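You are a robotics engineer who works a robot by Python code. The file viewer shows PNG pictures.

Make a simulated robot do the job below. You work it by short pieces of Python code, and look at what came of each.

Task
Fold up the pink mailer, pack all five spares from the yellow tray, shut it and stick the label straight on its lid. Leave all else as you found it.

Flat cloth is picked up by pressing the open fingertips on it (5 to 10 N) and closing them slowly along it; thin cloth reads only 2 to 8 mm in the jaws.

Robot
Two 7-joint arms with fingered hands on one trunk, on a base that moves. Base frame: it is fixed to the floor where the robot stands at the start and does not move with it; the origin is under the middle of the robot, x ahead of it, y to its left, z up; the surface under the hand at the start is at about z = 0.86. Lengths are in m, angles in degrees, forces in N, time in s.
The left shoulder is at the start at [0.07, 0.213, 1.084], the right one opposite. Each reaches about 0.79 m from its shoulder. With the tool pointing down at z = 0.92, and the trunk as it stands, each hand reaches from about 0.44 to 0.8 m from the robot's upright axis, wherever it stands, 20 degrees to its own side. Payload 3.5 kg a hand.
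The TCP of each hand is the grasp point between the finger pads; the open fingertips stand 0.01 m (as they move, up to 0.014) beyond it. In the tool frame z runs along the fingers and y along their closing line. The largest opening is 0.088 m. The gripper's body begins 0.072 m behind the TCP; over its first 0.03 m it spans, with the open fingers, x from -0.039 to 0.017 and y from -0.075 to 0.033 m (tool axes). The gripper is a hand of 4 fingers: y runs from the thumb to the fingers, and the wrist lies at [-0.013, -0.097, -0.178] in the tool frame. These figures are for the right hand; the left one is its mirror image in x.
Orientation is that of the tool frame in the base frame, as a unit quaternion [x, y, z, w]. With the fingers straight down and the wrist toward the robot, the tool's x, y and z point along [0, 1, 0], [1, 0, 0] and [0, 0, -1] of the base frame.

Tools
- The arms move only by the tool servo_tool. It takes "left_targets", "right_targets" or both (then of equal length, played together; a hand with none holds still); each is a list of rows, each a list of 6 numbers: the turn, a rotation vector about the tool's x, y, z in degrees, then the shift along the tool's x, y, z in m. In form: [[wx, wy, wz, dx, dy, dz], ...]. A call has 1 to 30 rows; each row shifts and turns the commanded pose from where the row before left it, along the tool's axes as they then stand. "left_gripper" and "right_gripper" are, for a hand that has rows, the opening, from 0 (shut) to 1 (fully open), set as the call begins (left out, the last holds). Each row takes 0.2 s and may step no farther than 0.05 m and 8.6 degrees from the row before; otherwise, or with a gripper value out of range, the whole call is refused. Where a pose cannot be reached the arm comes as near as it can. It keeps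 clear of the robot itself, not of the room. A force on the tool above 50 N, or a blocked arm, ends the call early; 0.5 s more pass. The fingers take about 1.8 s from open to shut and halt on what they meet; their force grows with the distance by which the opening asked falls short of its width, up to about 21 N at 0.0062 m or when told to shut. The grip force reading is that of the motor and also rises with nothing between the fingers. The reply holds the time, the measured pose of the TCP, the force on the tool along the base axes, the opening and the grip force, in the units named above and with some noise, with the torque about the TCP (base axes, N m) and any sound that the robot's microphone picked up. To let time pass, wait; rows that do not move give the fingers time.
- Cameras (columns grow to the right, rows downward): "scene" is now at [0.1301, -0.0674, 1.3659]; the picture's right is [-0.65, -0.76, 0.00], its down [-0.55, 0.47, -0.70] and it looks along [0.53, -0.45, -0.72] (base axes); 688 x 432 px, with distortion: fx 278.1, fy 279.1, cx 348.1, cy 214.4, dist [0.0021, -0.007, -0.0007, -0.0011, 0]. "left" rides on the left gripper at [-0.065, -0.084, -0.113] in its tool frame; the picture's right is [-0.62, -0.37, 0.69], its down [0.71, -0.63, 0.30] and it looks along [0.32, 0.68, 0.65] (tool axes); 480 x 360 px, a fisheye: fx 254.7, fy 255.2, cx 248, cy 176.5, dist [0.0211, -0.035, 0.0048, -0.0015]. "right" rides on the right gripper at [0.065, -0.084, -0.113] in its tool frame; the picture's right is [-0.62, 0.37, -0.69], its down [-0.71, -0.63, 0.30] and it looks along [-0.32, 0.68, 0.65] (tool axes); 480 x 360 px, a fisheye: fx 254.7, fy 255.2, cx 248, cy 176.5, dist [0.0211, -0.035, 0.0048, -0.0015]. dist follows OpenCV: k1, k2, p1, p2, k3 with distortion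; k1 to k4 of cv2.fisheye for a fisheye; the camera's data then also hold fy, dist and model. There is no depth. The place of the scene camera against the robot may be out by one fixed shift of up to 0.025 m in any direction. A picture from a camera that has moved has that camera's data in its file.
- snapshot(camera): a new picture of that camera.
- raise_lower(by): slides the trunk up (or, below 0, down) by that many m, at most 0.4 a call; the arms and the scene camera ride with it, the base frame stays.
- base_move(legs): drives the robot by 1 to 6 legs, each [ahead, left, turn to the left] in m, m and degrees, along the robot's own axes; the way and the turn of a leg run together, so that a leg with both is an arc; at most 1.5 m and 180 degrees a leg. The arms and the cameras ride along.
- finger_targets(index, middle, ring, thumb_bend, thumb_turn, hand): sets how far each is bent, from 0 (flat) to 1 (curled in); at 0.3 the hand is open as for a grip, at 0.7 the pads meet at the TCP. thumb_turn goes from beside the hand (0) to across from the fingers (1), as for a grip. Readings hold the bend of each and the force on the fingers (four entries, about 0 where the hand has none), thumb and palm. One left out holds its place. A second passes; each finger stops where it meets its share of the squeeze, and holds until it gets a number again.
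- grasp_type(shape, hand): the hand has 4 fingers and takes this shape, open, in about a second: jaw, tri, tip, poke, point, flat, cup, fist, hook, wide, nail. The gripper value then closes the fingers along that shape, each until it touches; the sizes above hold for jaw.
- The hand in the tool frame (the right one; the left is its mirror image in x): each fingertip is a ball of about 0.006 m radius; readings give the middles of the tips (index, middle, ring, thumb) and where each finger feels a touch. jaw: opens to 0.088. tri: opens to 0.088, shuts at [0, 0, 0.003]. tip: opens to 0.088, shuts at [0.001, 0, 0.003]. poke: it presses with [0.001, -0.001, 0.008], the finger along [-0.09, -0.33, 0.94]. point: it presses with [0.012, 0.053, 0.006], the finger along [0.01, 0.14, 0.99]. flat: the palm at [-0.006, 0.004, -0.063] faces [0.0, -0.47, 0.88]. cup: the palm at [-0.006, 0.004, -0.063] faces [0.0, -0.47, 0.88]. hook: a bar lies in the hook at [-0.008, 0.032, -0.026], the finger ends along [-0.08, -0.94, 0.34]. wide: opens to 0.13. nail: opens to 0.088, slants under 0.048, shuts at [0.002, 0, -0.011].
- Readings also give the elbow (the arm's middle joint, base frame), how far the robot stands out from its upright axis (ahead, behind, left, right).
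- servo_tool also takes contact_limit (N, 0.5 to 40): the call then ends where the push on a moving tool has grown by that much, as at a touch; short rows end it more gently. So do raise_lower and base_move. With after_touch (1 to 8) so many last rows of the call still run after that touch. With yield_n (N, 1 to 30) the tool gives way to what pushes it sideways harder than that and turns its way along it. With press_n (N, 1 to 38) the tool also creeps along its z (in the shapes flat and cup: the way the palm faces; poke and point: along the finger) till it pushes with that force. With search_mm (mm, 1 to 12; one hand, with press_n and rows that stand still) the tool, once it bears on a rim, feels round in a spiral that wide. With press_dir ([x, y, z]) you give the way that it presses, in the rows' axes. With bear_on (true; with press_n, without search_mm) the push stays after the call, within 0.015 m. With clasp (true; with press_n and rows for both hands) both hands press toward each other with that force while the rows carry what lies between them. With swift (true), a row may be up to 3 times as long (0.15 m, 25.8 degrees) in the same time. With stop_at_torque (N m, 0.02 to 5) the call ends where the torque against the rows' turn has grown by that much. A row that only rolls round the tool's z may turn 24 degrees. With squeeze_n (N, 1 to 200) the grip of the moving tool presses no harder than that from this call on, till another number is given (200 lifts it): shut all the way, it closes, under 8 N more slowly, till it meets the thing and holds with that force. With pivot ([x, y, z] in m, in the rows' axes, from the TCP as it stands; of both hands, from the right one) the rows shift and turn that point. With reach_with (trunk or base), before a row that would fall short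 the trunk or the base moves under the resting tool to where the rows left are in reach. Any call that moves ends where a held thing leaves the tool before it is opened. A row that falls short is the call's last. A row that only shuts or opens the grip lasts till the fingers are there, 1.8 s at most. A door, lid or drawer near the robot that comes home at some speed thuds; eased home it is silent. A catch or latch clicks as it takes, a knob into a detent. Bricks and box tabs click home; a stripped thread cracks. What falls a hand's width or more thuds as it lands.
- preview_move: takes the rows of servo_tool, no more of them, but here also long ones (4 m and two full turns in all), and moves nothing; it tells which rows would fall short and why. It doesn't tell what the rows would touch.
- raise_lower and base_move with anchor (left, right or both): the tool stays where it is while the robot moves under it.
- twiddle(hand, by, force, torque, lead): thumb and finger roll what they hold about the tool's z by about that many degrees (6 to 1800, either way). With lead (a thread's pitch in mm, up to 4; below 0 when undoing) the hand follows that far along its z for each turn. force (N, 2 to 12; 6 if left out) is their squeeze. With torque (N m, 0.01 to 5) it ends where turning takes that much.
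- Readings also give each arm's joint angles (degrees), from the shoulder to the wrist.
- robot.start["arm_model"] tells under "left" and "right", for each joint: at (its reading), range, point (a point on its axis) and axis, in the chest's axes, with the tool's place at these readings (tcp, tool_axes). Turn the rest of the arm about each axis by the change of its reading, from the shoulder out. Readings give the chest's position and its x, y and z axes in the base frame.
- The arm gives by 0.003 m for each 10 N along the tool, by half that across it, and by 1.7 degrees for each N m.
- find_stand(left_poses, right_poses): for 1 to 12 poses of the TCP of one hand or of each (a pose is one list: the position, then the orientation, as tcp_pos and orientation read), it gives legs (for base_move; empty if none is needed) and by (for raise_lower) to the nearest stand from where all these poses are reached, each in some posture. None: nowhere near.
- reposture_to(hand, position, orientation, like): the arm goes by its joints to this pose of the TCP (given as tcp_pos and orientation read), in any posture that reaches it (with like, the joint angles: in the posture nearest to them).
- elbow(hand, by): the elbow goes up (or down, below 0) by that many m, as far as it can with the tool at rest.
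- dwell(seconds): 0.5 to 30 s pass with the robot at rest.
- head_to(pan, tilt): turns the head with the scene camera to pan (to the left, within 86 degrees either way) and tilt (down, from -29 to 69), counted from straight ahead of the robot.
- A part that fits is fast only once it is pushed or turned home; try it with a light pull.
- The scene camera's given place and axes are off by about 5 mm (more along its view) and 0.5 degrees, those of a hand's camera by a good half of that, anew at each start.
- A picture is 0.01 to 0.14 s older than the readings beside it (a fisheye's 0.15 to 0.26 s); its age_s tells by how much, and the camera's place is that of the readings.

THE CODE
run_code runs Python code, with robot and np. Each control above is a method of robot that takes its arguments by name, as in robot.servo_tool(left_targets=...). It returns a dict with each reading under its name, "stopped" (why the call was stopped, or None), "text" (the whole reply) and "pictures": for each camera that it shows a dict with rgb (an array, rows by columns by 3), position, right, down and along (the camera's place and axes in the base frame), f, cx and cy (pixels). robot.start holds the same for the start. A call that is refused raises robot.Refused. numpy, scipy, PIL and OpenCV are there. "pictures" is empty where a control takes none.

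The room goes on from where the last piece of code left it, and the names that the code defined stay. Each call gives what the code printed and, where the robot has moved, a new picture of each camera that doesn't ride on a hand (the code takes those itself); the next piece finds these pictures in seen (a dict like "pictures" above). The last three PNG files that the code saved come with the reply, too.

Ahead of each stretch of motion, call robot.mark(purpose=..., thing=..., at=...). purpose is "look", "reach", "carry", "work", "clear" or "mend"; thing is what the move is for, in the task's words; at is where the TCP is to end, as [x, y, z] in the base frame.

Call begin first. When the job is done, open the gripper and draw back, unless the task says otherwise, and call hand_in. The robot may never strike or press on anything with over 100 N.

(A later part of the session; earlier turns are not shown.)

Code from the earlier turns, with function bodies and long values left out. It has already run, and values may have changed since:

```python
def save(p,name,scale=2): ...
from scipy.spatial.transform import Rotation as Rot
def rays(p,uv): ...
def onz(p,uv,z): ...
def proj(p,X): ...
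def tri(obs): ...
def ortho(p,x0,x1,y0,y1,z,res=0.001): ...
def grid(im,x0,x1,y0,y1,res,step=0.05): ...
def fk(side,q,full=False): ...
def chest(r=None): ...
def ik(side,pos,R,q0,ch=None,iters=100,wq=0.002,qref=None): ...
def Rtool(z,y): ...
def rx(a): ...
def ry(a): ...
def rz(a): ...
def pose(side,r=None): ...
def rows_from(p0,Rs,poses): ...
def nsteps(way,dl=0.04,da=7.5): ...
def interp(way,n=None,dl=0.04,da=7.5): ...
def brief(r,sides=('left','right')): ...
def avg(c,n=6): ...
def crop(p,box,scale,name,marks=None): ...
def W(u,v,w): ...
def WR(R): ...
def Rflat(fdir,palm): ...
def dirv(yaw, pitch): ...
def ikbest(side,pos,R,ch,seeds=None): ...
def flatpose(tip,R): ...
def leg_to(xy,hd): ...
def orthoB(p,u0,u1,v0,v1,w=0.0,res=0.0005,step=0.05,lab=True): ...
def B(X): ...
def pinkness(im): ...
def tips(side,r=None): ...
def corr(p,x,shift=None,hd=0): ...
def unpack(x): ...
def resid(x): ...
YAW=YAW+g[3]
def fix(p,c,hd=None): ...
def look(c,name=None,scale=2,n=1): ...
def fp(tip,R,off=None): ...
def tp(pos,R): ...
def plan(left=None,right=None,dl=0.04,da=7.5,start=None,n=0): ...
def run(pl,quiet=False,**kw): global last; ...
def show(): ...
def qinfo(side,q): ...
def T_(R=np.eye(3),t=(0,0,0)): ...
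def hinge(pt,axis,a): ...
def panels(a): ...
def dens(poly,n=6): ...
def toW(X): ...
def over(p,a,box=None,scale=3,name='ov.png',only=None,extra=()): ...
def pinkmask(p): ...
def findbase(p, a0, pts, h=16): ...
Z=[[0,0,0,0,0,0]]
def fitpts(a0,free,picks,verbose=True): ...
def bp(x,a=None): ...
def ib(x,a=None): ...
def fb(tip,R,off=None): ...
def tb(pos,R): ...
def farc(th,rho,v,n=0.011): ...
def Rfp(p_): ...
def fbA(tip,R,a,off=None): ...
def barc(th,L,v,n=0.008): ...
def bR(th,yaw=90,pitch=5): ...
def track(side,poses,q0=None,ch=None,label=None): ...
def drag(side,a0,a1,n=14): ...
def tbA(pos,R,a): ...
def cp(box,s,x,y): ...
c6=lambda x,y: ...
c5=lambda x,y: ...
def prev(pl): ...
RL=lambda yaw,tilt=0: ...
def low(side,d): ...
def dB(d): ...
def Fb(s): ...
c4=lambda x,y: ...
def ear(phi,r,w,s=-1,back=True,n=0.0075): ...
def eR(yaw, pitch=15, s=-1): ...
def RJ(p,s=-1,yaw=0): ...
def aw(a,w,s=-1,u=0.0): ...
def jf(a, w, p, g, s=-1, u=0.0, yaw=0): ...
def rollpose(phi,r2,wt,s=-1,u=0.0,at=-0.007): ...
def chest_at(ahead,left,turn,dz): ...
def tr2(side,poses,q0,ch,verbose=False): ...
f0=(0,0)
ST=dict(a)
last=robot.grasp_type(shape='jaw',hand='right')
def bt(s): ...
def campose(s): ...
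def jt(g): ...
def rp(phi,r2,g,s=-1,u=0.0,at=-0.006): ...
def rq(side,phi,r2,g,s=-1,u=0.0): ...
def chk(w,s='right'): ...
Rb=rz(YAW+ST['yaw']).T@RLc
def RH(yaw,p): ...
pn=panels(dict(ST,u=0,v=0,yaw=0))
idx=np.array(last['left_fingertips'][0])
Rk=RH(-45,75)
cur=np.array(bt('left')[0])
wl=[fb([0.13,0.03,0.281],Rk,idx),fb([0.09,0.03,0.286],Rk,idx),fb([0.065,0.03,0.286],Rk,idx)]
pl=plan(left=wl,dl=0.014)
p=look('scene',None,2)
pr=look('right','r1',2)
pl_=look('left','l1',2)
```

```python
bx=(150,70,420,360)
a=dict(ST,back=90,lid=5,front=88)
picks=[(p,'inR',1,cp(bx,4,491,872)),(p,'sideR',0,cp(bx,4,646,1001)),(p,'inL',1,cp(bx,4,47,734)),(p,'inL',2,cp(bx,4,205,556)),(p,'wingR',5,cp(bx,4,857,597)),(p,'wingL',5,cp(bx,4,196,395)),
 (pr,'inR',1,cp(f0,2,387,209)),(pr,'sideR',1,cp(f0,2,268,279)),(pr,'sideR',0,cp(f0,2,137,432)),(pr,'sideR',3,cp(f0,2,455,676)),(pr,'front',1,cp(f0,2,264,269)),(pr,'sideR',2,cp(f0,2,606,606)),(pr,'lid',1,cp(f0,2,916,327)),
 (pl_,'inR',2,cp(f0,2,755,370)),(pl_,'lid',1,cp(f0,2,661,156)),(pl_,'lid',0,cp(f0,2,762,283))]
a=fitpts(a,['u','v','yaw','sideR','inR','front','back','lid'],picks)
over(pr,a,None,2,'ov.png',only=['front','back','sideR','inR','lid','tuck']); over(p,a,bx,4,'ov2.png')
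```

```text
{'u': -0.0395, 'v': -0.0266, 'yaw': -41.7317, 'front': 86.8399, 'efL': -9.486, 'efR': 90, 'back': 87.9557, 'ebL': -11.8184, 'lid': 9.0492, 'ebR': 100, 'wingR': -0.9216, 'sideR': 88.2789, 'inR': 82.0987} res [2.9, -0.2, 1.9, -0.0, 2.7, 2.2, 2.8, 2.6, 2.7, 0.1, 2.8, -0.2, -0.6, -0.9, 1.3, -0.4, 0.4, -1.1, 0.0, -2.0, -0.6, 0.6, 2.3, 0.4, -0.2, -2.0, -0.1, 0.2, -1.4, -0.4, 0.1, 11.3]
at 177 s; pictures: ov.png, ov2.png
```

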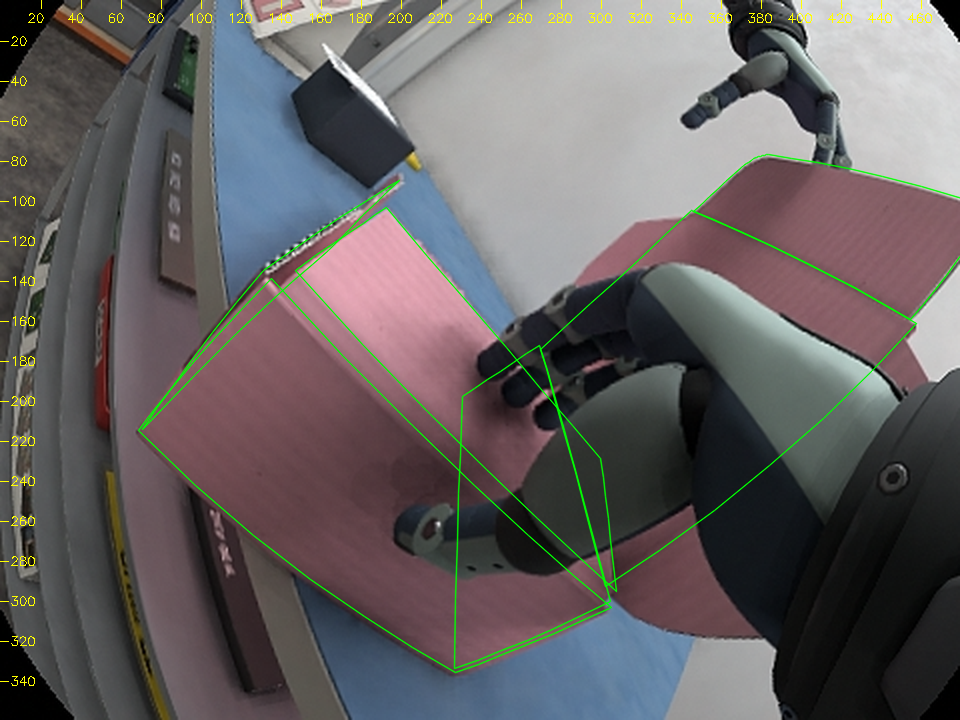

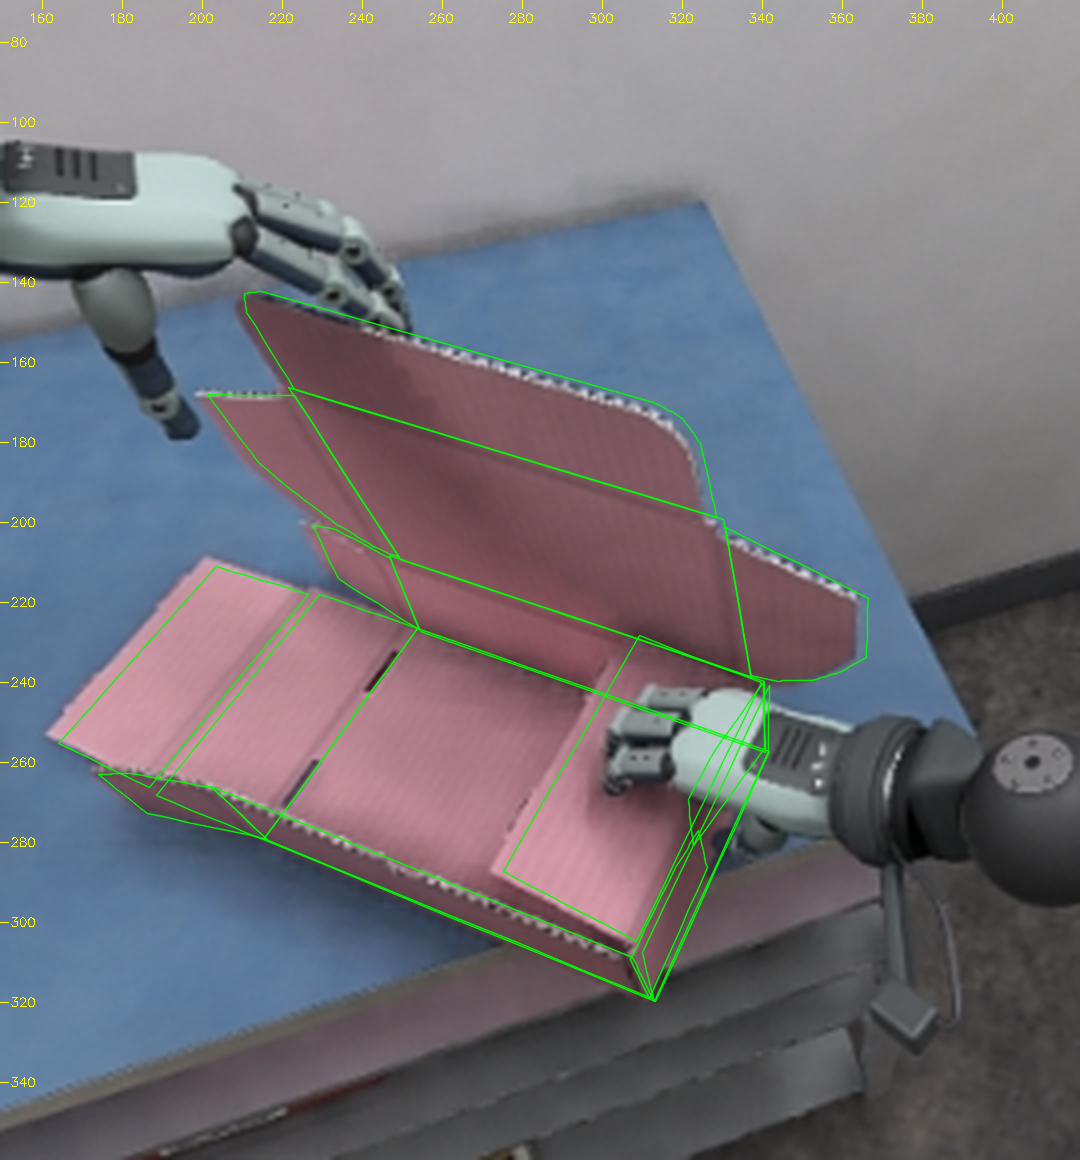

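```python
ST=dict(a)
we=[rq(87,90,0.043,0.58,u=0.001),rq(87,102,0.046,0.58,u=0.001),rq(87,114,0.048,0.58,u=0.001),rq(88,124,0.05,0.58,u=0.001)]
p0,R0_=pose('left'); e=(p0+dB([0.02,0,0]),R0_)
pl=plan(right=we,dl=0.006,da=4); n=len(pl['right_targets'])
pl['left_targets']=plan(left=[e],n=3)['left_targets']+Z*(n-3)
robot.mark(purpose='work',thing='right inner wall of the pink mailer',at=we[-1][0].round(3).tolist())
if prev(pl): run(pl,contact_limit=7)
chk(we)
p=look('scene',None,2); crop(p,(200,140,440,360),5,'c.png')
pr=look('right','r1',2); pl_=look('left','l1',2)
```

```text
(87, 90, 0.043, 0.58) F [0.0434 0.0903] T [-0.01    0.0568] pitch 57.9
(87, 102, 0.046, 0.58) F [0.0479 0.0802] T [-0.0099  0.0551] pitch 66.5
(87, 114, 0.048, 0.58) F [0.0492 0.0693] T [-0.0094  0.046 ] pitch 68.4
(88, 124, 0.05, 0.58) F [0.0497 0.0588] T [-0.0082  0.0338] pitch 66.7
7 rows: ['every row is in reach']
t 179.4 stopped: None
  left tcpB [ 0.0481 -0.012   0.2778] F_B [-0.1  0.3 -0.4] w 0.083 ff [0.0, 0.0, 0.0, 0.0, 0.0, 0.1] q [154  41  12  97 -13 -46 -69]
     tips [[0.0432, -0.0598, 0.2881], [0.0588, -0.061, 0.2879], [0.0725, -0.0595, 0.2899], [0.0463, 0.0355, 0.2635]]
  right tcpB [-0.1146 -0.1017  0.0488] F_B [0.7 0.5 2.4] w 0.0506 ff [1.4, 0.8, 0.0, 0.0, 0.0, 0.0] q [102  24  43 122 -15  23 -90]
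     tips [[-0.098, -0.0764, 0.0591], [-0.0883, -0.085, 0.0586], [-0.0775, -0.0951, 0.0618], [-0.1348, -0.1241, 0.0343]]
  ! left joints allow a turn about the tool's z of: [160.0, -190.0]
  ! right joints allow a turn about the tool's z of: [40.0, -130.0]
  ! stops so far: 1, the hardest at 52 N
cmd [-0.008  -0.1052  0.0486] meas [-0.006  -0.1061  0.0488]
[[-0.0105, -0.0761, 0.0591], [0.0025, -0.076, 0.0586], [0.0173, -0.0764, 0.0618], [-0.0063, -0.1362, 0.0343]] FR [0.2 0.8 2.4] FL [-0.2  0.2 -0.4]
at 179 s; pictures: scene, c.png, r1.png, l1.png
```

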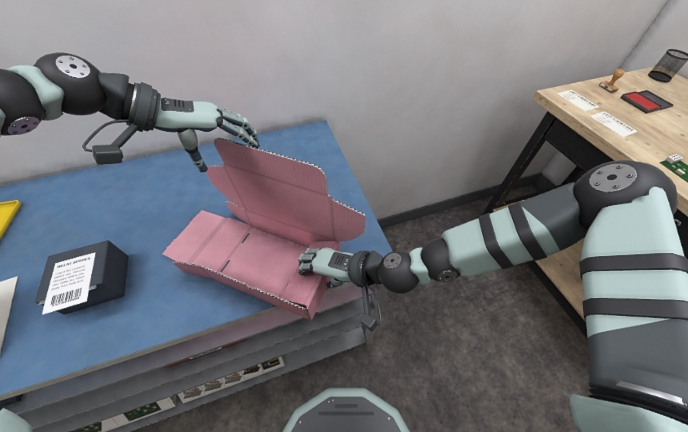

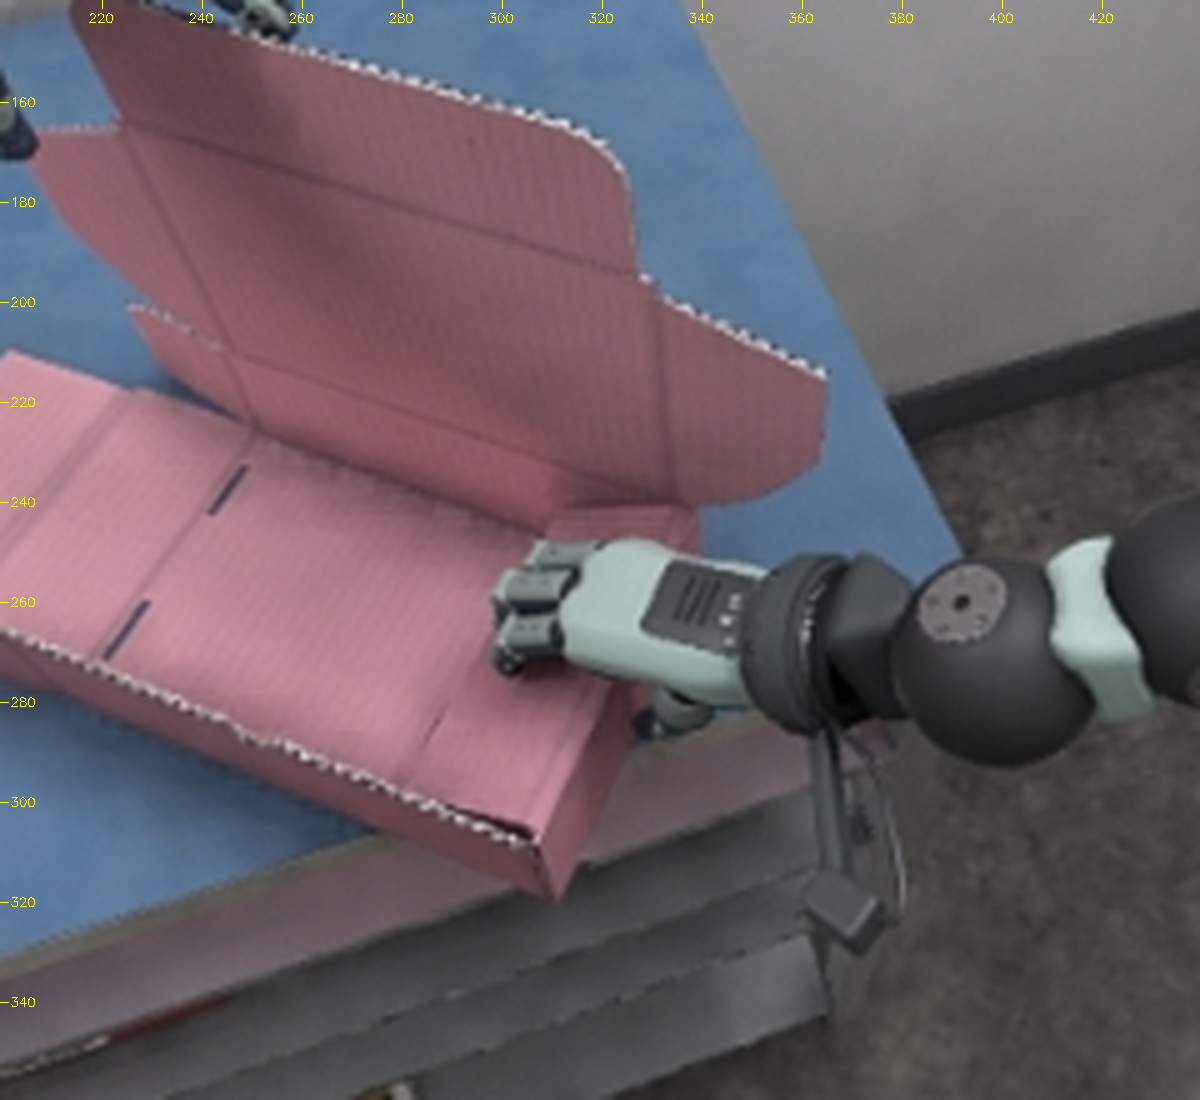

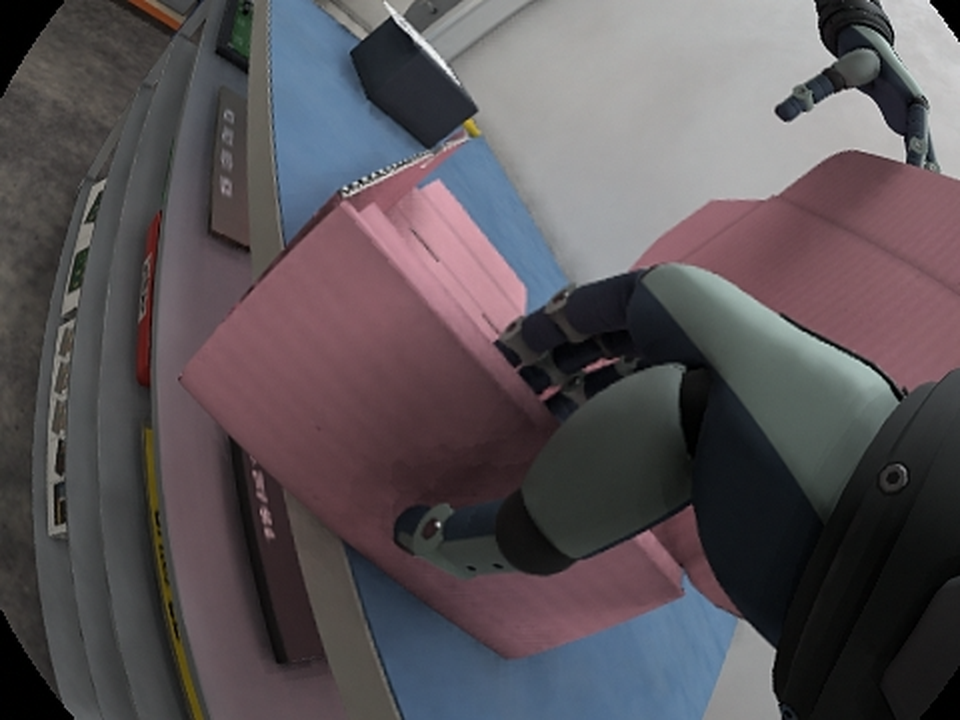

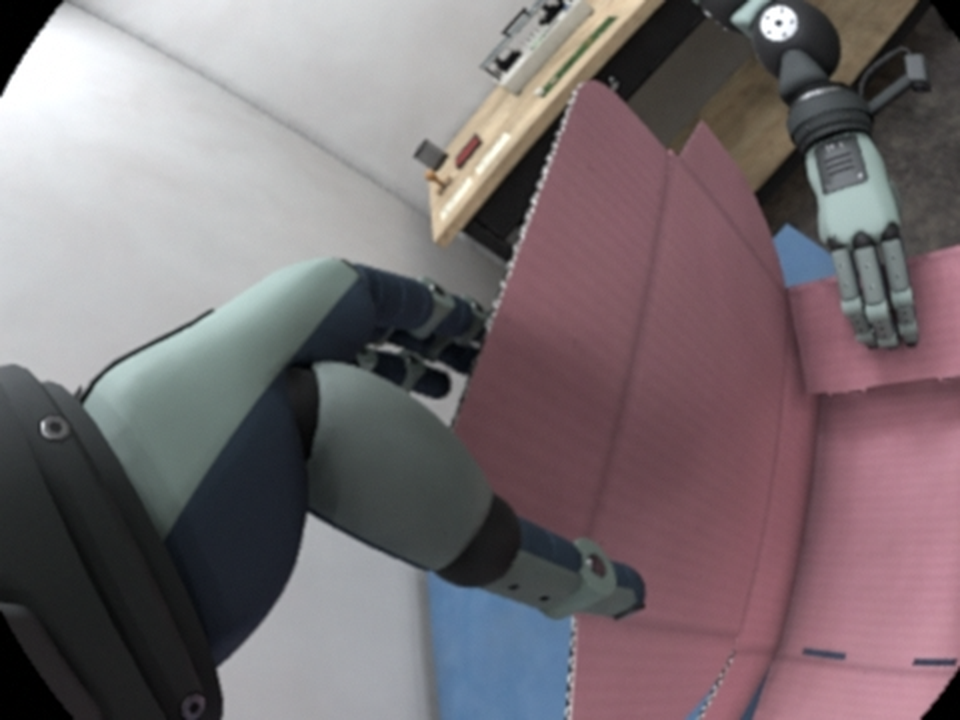

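```python
wA=[jf(0.037,0.040,79,0.385,u=0.002)]
wB=[jf(0.0142,0.029,90,0.105,u=0.002)]
robot.mark(purpose='work',thing='right inner wall of the pink mailer',at=wB[-1][0].round(3).tolist())
pl=plan(right=wA,n=2,da=8)
if prev(pl): run(pl,right_gripper=0.385,quiet=True)
chk(wA); print(last['right_finger forces'],last['stopped'],[l for l in last['text'].split('\n') if 'sound' in l or 'click' in l])
if last['stopped'] is None and np.linalg.norm(last['right_ft_force'])<10:
    pl=plan(right=wB,n=2,da=8); pl['right_targets']+=Z*2
    if prev(pl): run(pl,right_gripper=0.0,squeeze_n=12)
    chk(wB)
p=look('scene',None,2); crop(p,(200,140,440,360),5,'c.png')
pr=look('right','r1',2); pl_=look('left','l1',2)
```

```text
2 rows: ['every row is in reach']
cmd [-0.007  -0.111   0.0381] meas [-0.0077 -0.1105  0.0376]
[[-0.0122, -0.0807, 0.0407], [0.0013, -0.0797, 0.04], [0.0147, -0.082, 0.044], [-0.0073, -0.1344, 0.0316]] FR [-0.6  1.1  1.2] FL [0.1 0.1 0.4]
[1.4, 0.4, 0.6, 0.1, 0.2, 0.0] None []
4 rows: ['every row is in reach']
t 181.9 stopped: None
  left tcpB [ 0.0488 -0.0125  0.2787] F_B [-0.6 -0.  -0.8] w 0.0828 ff [0.1, 0.1, 0.0, 0.0, 0.0, 0.0] q [154  41  12  97 -13 -46 -69]
     tips [[0.0448, -0.0604, 0.2892], [0.0595, -0.0615, 0.2888], [0.0732, -0.0599, 0.2908], [0.047, 0.0351, 0.2644]]
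  right tcpB [-0.1241 -0.1108  0.0311] F_B [0.8 1.4 2.4] w 0.0257 ff [6.0, 3.5, 0.0, 0.0, 7.8, 0.0] q [115  10  46 117  13  13 -61]
     tips [[-0.1147, -0.0928, 0.0272], [-0.1047, -0.1019, 0.0277], [-0.0914, -0.1091, 0.0313], [-0.1326, -0.1195, 0.0307]]
  ! right joints allow a turn about the tool's z of: [70.0, -110.0]
  ! stops so far: 1, the hardest at 52 N
cmd [-0.007  -0.1214  0.0315] meas [-0.0071 -0.1192  0.0311]
[[-0.012, -0.0994, 0.0272], [0.0015, -0.0996, 0.0277], [0.0161, -0.0961, 0.0313], [-0.0077, -0.1313, 0.0307]] FR [-0.4  1.6  2.4] FL [-0.4 -0.4 -0.8]
at 182 s; pictures: scene, c.png, r1.png, l1.png
```

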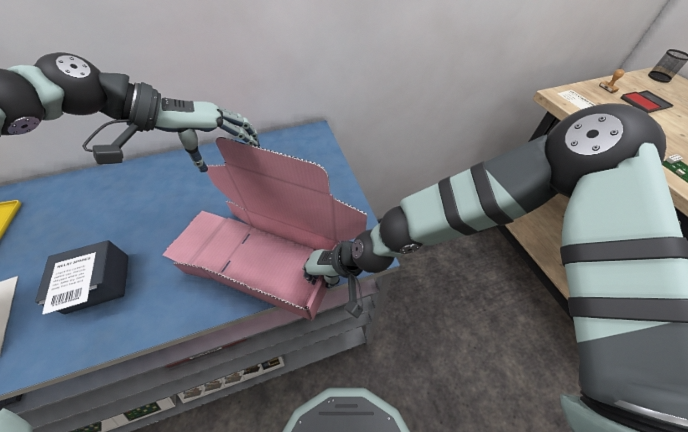

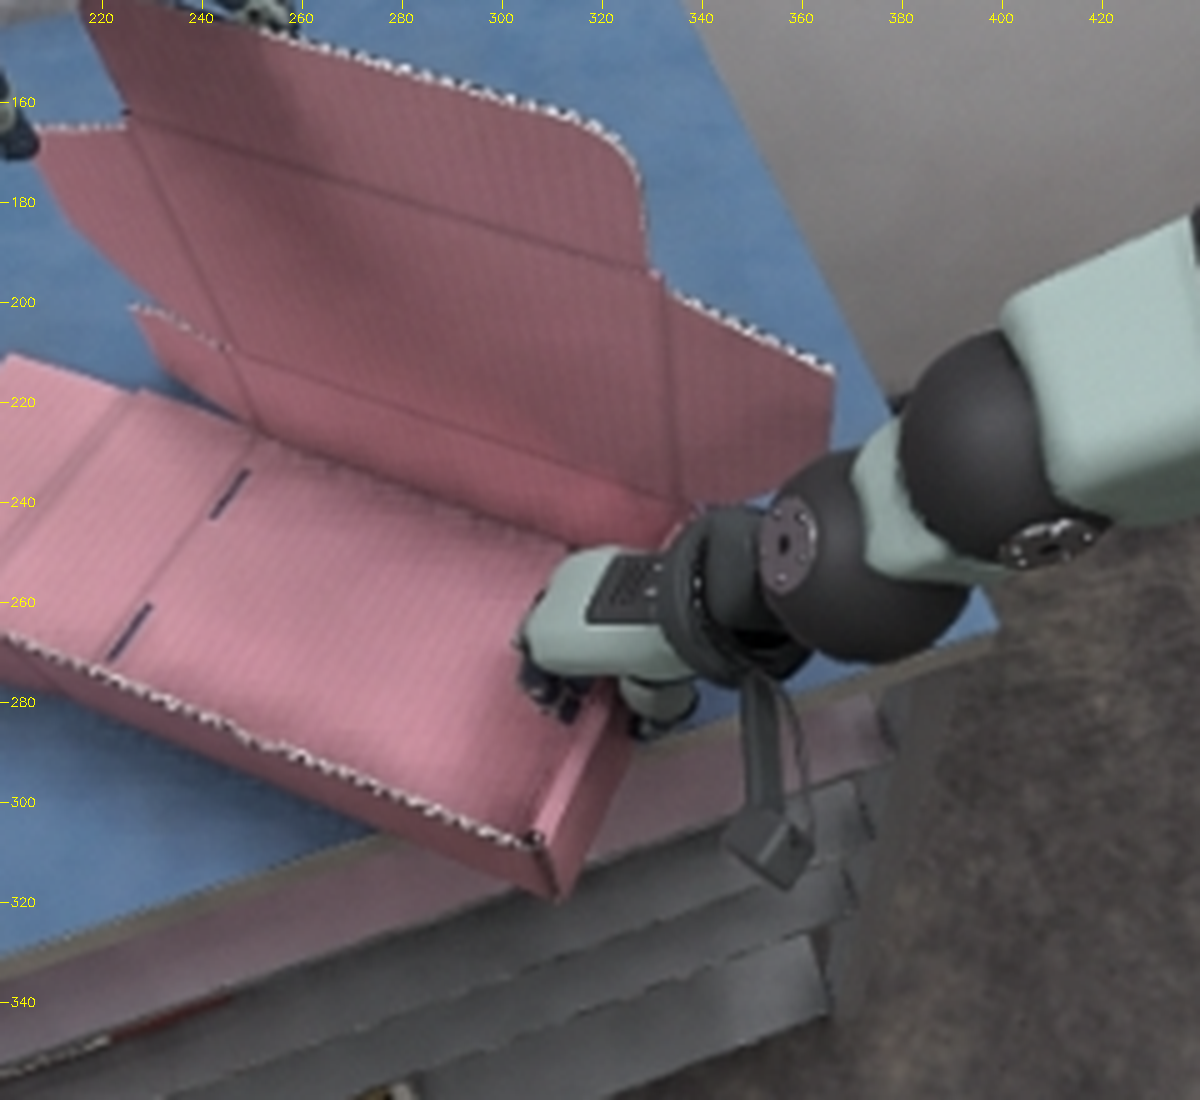

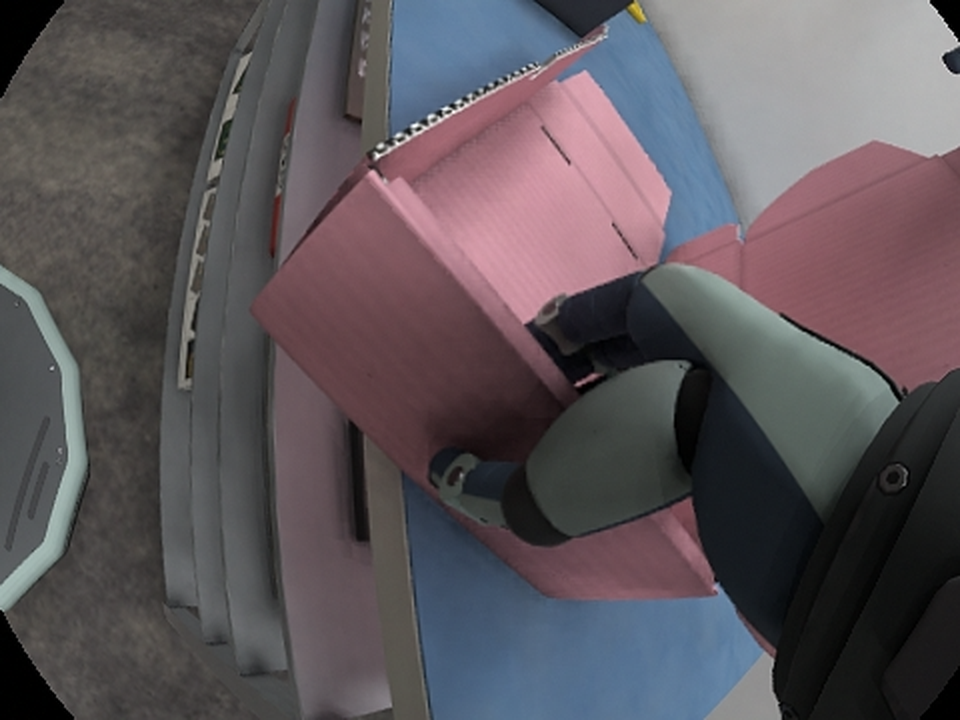

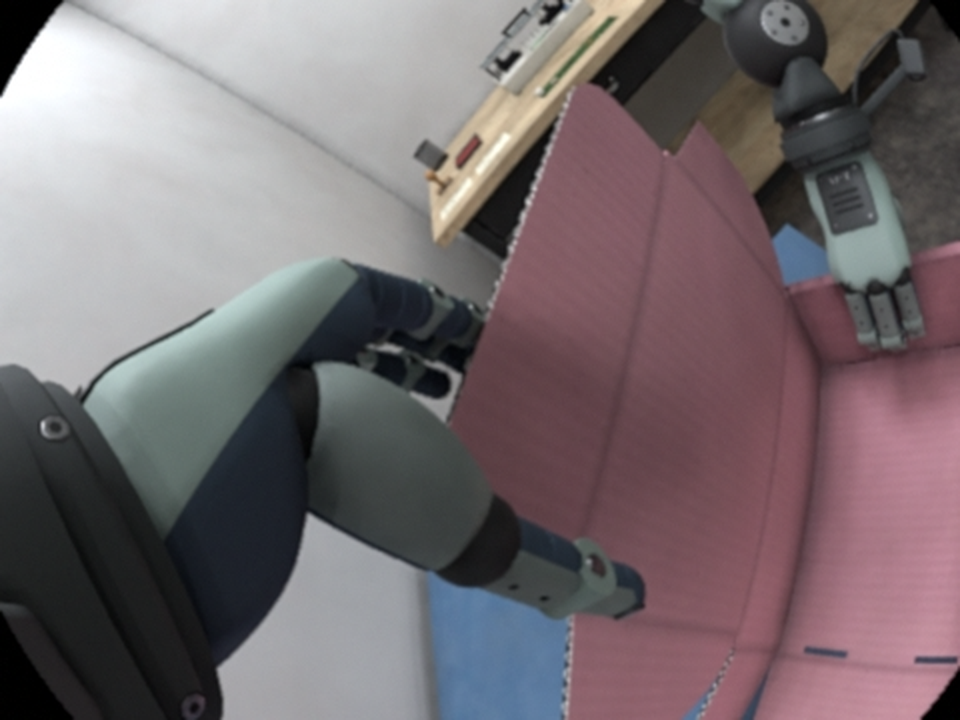

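```python
p0,R0_=pose('right')
pl=plan(right=[(p0+dB([0,-0.002,0]),R0_)],n=2); pl['right_targets']+=Z*3
run(pl,right_gripper=0.0,squeeze_n=200)
print(bt('right'),Fb('right'),last['right_grip_force'],last['right_touch'])
p=look('scene',None,2); crop(p,(260,220,380,330),9,'c.png')
pr=look('right','r1',2); pl_=look('left',None,2); crop(pl_,(360,100,480,220),8,'c2.png')
```

```text
t 183.1 stopped: None
  left tcpB [ 0.0489 -0.0124  0.2786] F_B [-0.2 -0.   0. ] w 0.0828 ff [0.1, 0.1, 0.0, 0.0, 0.0, 0.0] q [154  41  12  97 -13 -46 -69]
     tips [[0.045, -0.0603, 0.2891], [0.0597, -0.0614, 0.2887], [0.0734, -0.0598, 0.2907], [0.047, 0.0351, 0.2643]]
  right tcpB [-0.126  -0.1127  0.0316] F_B [1.3 2.4 2.9] w 0.0226 ff [10.9, 5.4, 1.5, 0.0, 15.8, 0.0] q [115  10  45 118  12  13 -62]
     tips [[-0.1164, -0.0954, 0.0284], [-0.1066, -0.1042, 0.0285], [-0.0963, -0.1137, 0.0317], [-0.1328, -0.1209, 0.0306]]
  ! right joints allow a turn about the tool's z of: [70.0, -110.0]
  ! stops so far: 1, the hardest at 52 N
[[-0.0116, -0.1025, 0.0284], [0.0016, -0.1026, 0.0285], [0.0156, -0.1028, 0.0317], [-0.0069, -0.1325, 0.0306]] [-0.6  2.6  2.9] 20.6 [[0.0042, 0.0158, 0.0035], [-0.0094, 0.0157, 0.004], [-0.0235, 0.0148, 0.0015], [0.0001, -0.0067, 0.0012]]
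at 185 s; pictures: scene, c.png, r1.png, c2.png
```

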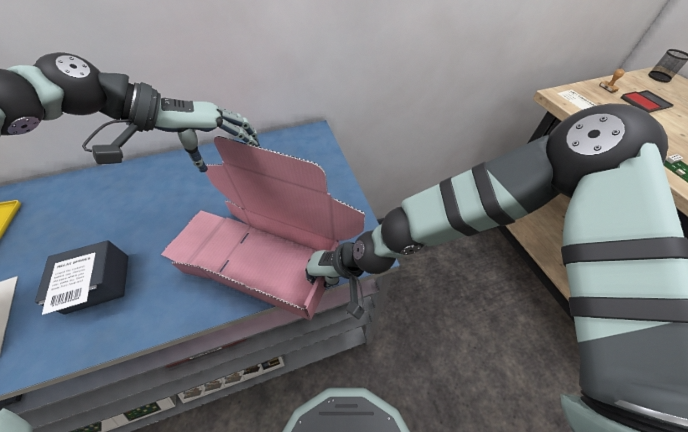

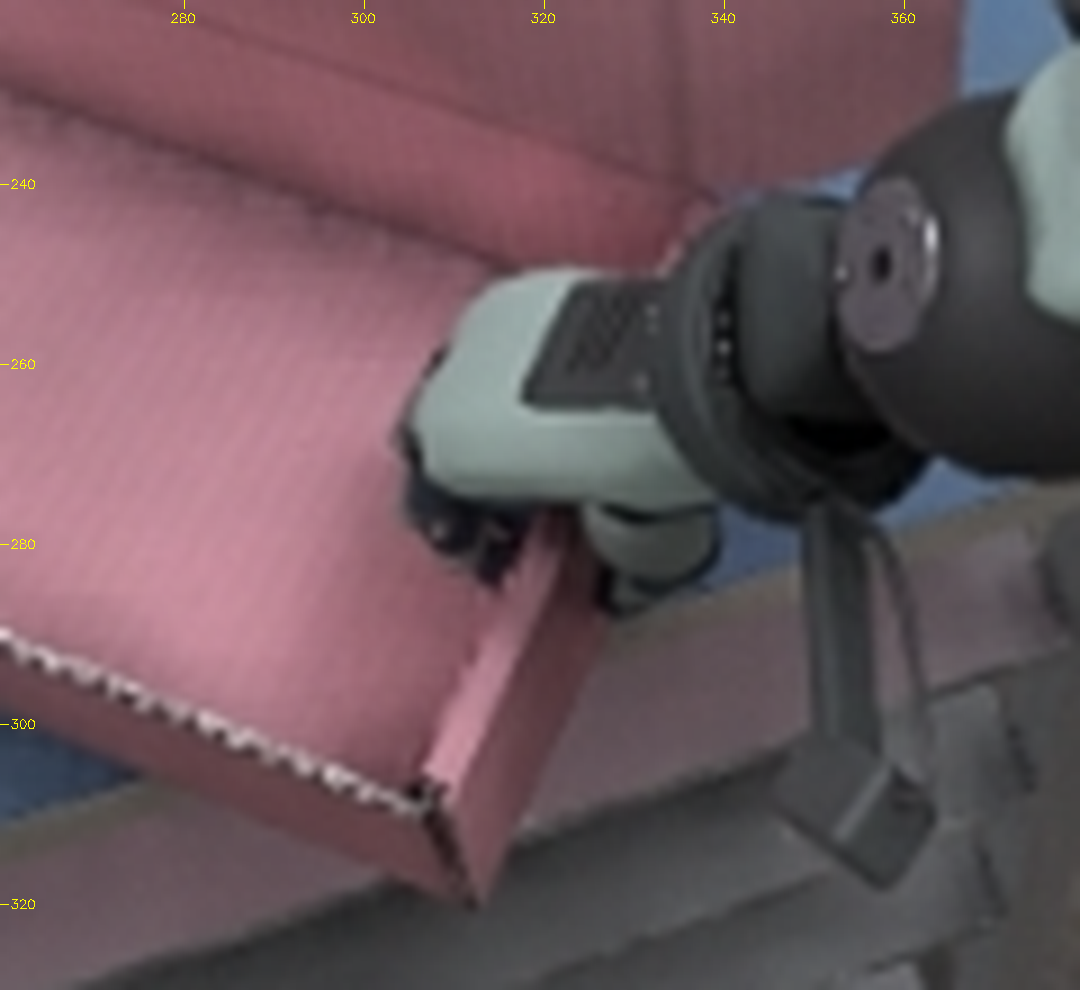

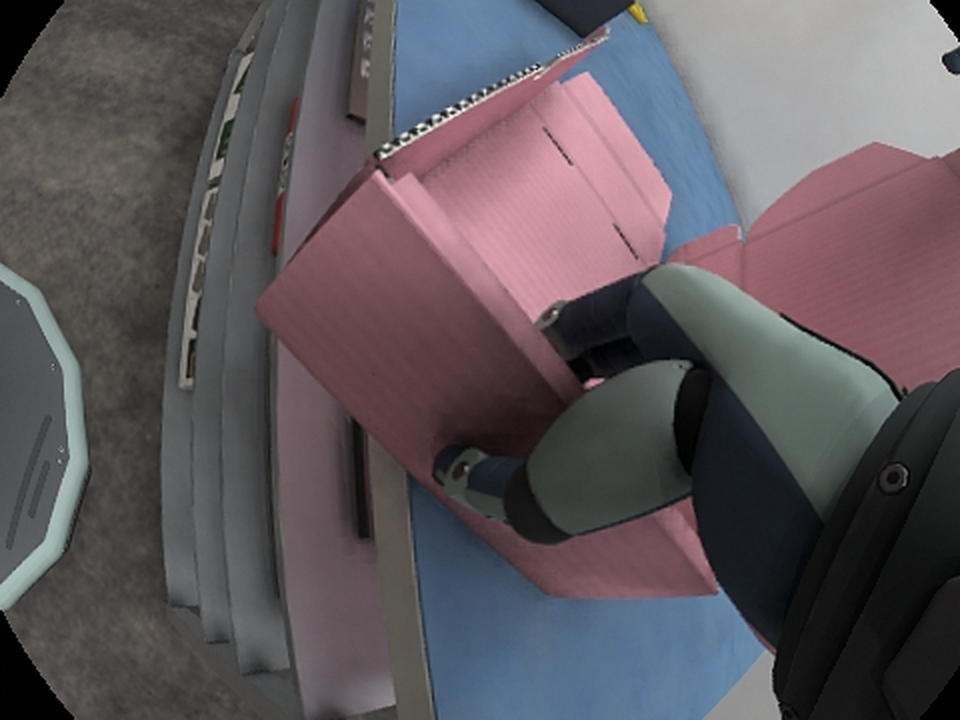

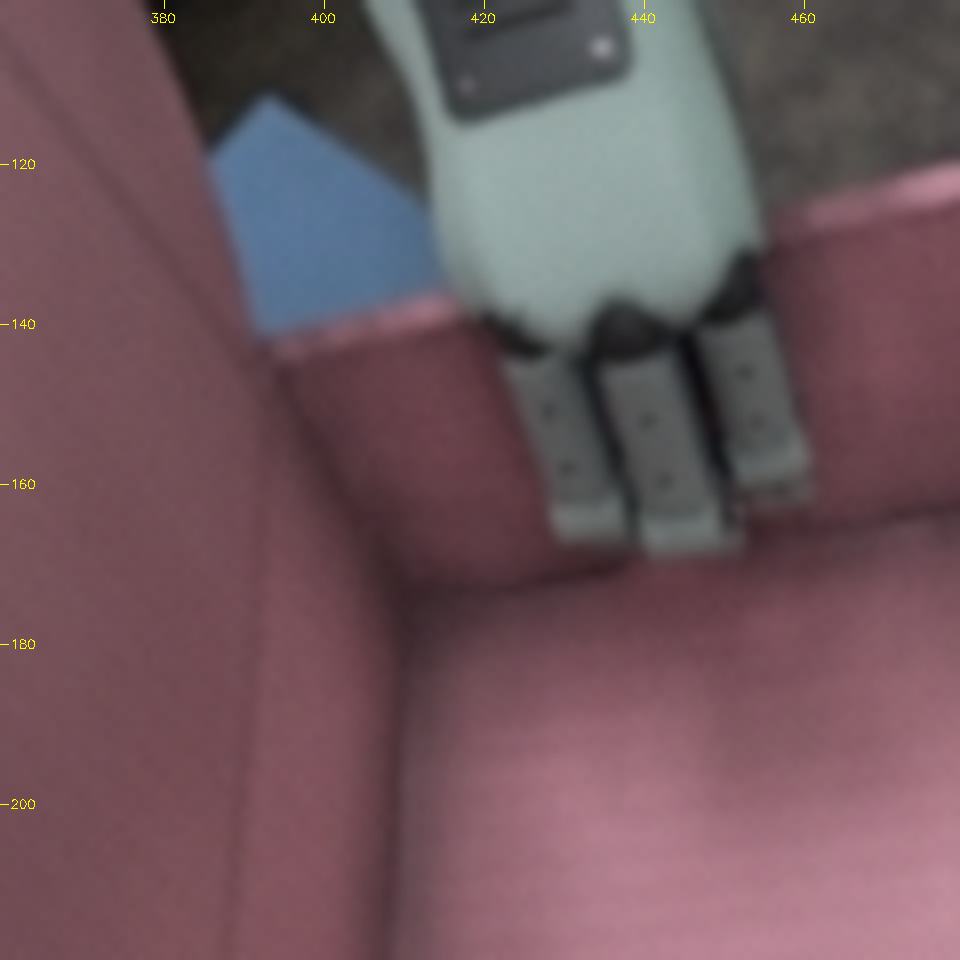

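```python
def rot_about(s,pt,axis_b,deg,extra=(0,0,0)):
    p0,R0_=pose(s); Q=Rot.from_rotvec(dB(axis_b)*np.radians(deg)).as_matrix()
    return (pt+Q@(p0-pt)+dB(extra),Q@R0_)
th=tips('right')[3]
w_=rot_about('right',th,[1,0,0],12)
print(np.round(rz(YAW+ST['yaw']).T@w_[1],2))
pl=plan(right=[w_],n=5); pl['right_targets']+=Z*2
if prev(pl): run(pl)
print(bt('right'),Fb('right'),last['right_grip_force'],last['right_touch'])
p=look('scene',None,2); crop(p,(260,220,380,330),9,'c.png')
pr=look('right','r1',2); pl_=look('left',None,2); crop(pl_,(360,100,480,220),8,'c2.png')
```

```text
[[-1.   -0.   -0.  ]
 [-0.    0.98  0.21]
 [ 0.    0.21 -0.98]]
7 rows: ['every row is in reach']
t 187.2 stopped: None
  left tcpB [ 0.0489 -0.0127  0.2787] F_B [-0.2  0.1  0. ] w 0.0828 ff [0.3, 0.0, 0.1, 0.0, 0.0, 0.1] q [154  41  12  97 -13 -46 -69]
     tips [[0.0462, -0.062, 0.2899], [0.0597, -0.0617, 0.2888], [0.0735, -0.0601, 0.2908], [0.0471, 0.0348, 0.2644]]
  right tcpB [-0.1277 -0.1138  0.0323] F_B [0.3 0.7 0.3] w 0.0119 ff [9.3, 5.4, 2.1, 0.1, 16.5, 0.0] q [109  20  43 122   0  20 -77]
     tips [[-0.124, -0.1001, 0.0317], [-0.1136, -0.1104, 0.0331], [-0.1018, -0.12, 0.0347], [-0.1306, -0.1172, 0.0302]]
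  ! right joints allow a turn about the tool's z of: [30.0, -120.0]
  ! stops so far: 1, the hardest at 52 N
[[-0.0141, -0.1111, 0.0317], [0.0005, -0.1119, 0.0331], [0.0157, -0.1112, 0.0347], [-0.0077, -0.1283, 0.0302]] [-0.3  0.7  0.3] 21.1 [[0.0057, 0.0077, 0.0014], [-0.0093, 0.0078, 0.0009], [-0.0232, 0.0089, -0.001], [0.0002, -0.0009, 0.0011]]
at 187 s; pictures: scene, c.png, r1.png, c2.png
```

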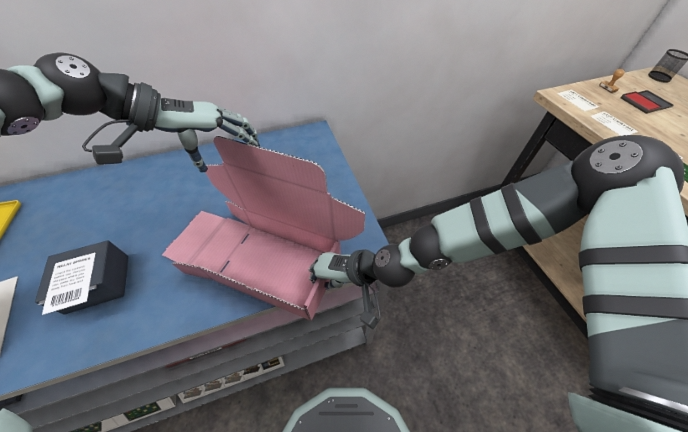

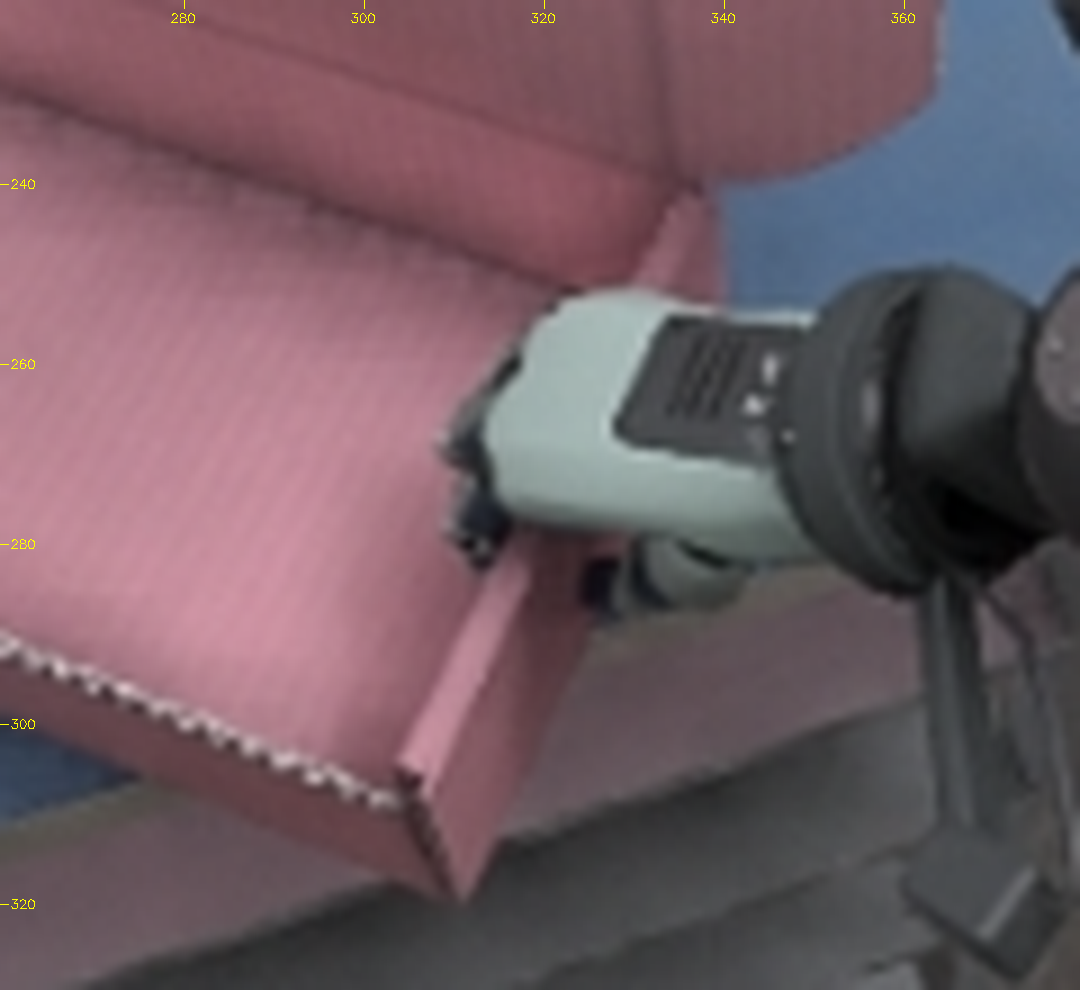

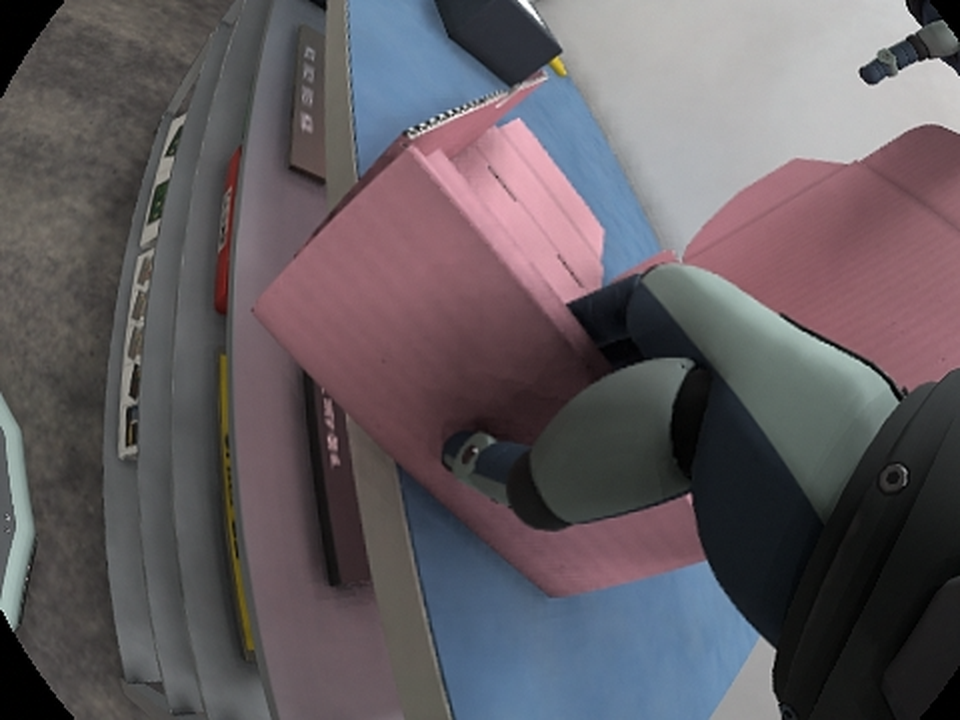

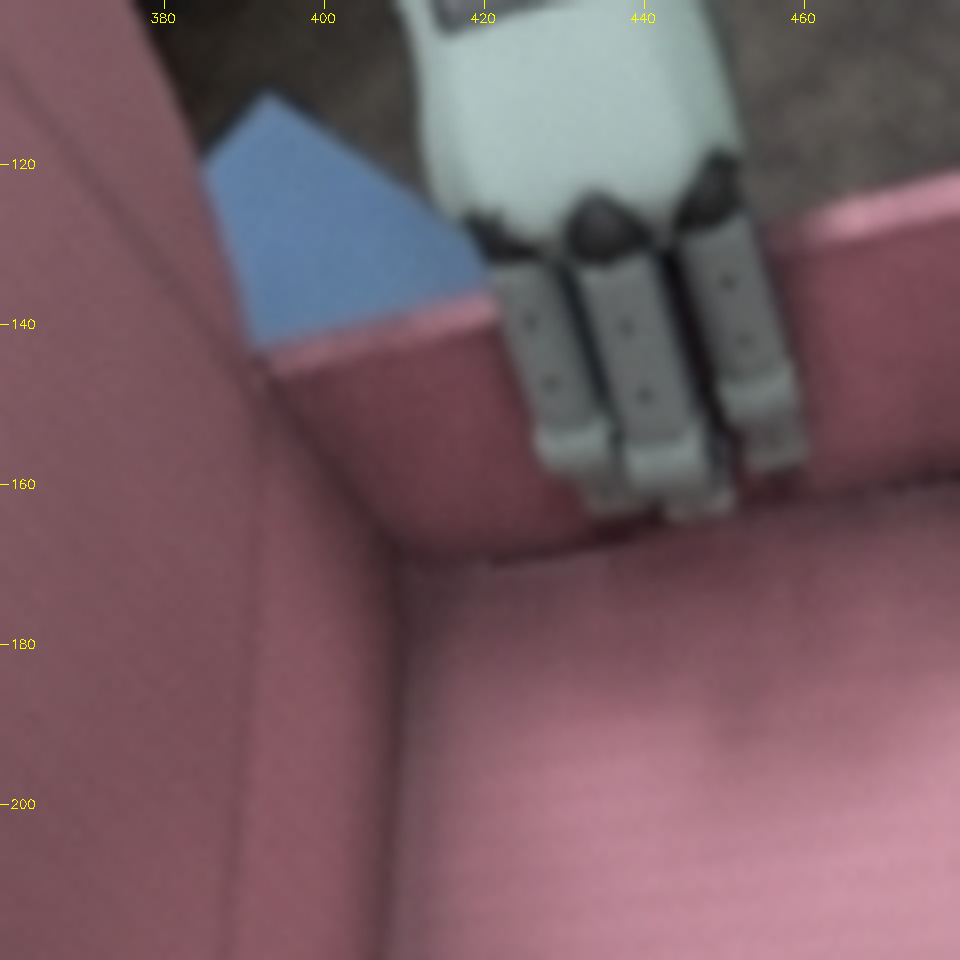

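```python
print([l for l in last['text'].split('\n') if not l.startswith(('left_','right_'))])
th=tips('right')[3]
w_=rot_about('right',th,[1,0,0],-14,extra=(0,-0.002,-0.002))
pl=plan(right=[w_],n=5); pl['right_targets']+=Z*2
if prev(pl): run(pl)
print(bt('right'),Fb('right'),last['right_grip_force'],last['right_touch'])
p=look('scene',None,2); crop(p,(260,220,380,330),9,'c.png')
pr=look('right','r1',2); pl_=look('left',None,2); crop(pl_,(360,100,480,220),8,'c2.png')
```

```text
['time: 187.2', "right joints allow a turn about the tool's z of: [30.0, -120.0]", 'trunk travel left (down, up): [-0.747, 0.093]', 'robot x, y, heading: [0.0063, -0.4181, -34.2]', 'stands out: [0.564, 0.265, 0.476, 0.362]', 'chest position: [0.0086, -0.4187, 1.183]', 'chest axes: [[0.8274, -0.5616, -0.0032], [0.5616, 0.8274, -0.001], [0.0032, -0.001, 1.0]]', 'head pan, tilt: [0.0, 52.1]', 'stops so far: 1, the hardest at 52 N']
7 rows: ['every row is in reach']
t 188.8 stopped: None
  left tcpB [ 0.0487 -0.0127  0.2765] F_B [-0.   0.6  0.3] w 0.0828 ff [0.1, 0.0, 0.1, 0.1, 0.0, 0.1] q [154  41  12  97 -13 -46 -69]
     tips [[0.046, -0.0619, 0.2877], [0.0595, -0.0617, 0.2866], [0.0733, -0.0601, 0.2886], [0.0469, 0.0349, 0.2622]]
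  right tcpB [-0.1293 -0.1156  0.0313] F_B [ 2.3 -0.1  1.6] w 0.009 ff [9.6, 6.1, 1.1, 0.1, 15.3, 0.0] q [116  10  46 118  14  12 -60]
     tips [[-0.1264, -0.1039, 0.0282], [-0.1153, -0.1126, 0.029], [-0.1045, -0.1229, 0.0326], [-0.133, -0.1204, 0.0298]]
  ! right joints allow a turn about the tool's z of: [70.0, -110.0]
  ! stops so far: 1, the hardest at 52 N
[[-0.0134, -0.1155, 0.0282], [0.0007, -0.1146, 0.029], [0.0156, -0.1152, 0.0326], [-0.0073, -0.1323, 0.0298]] [1.8 1.5 1.6] 20.9 [[0.0059, 0.0074, 0.003], [-0.0076, 0.0066, 0.0025], [-0.0232, 0.0072, -0.0017], [0.0005, -0.0023, 0.002]]
at 189 s; pictures: scene, c.png, r1.png, c2.png
```

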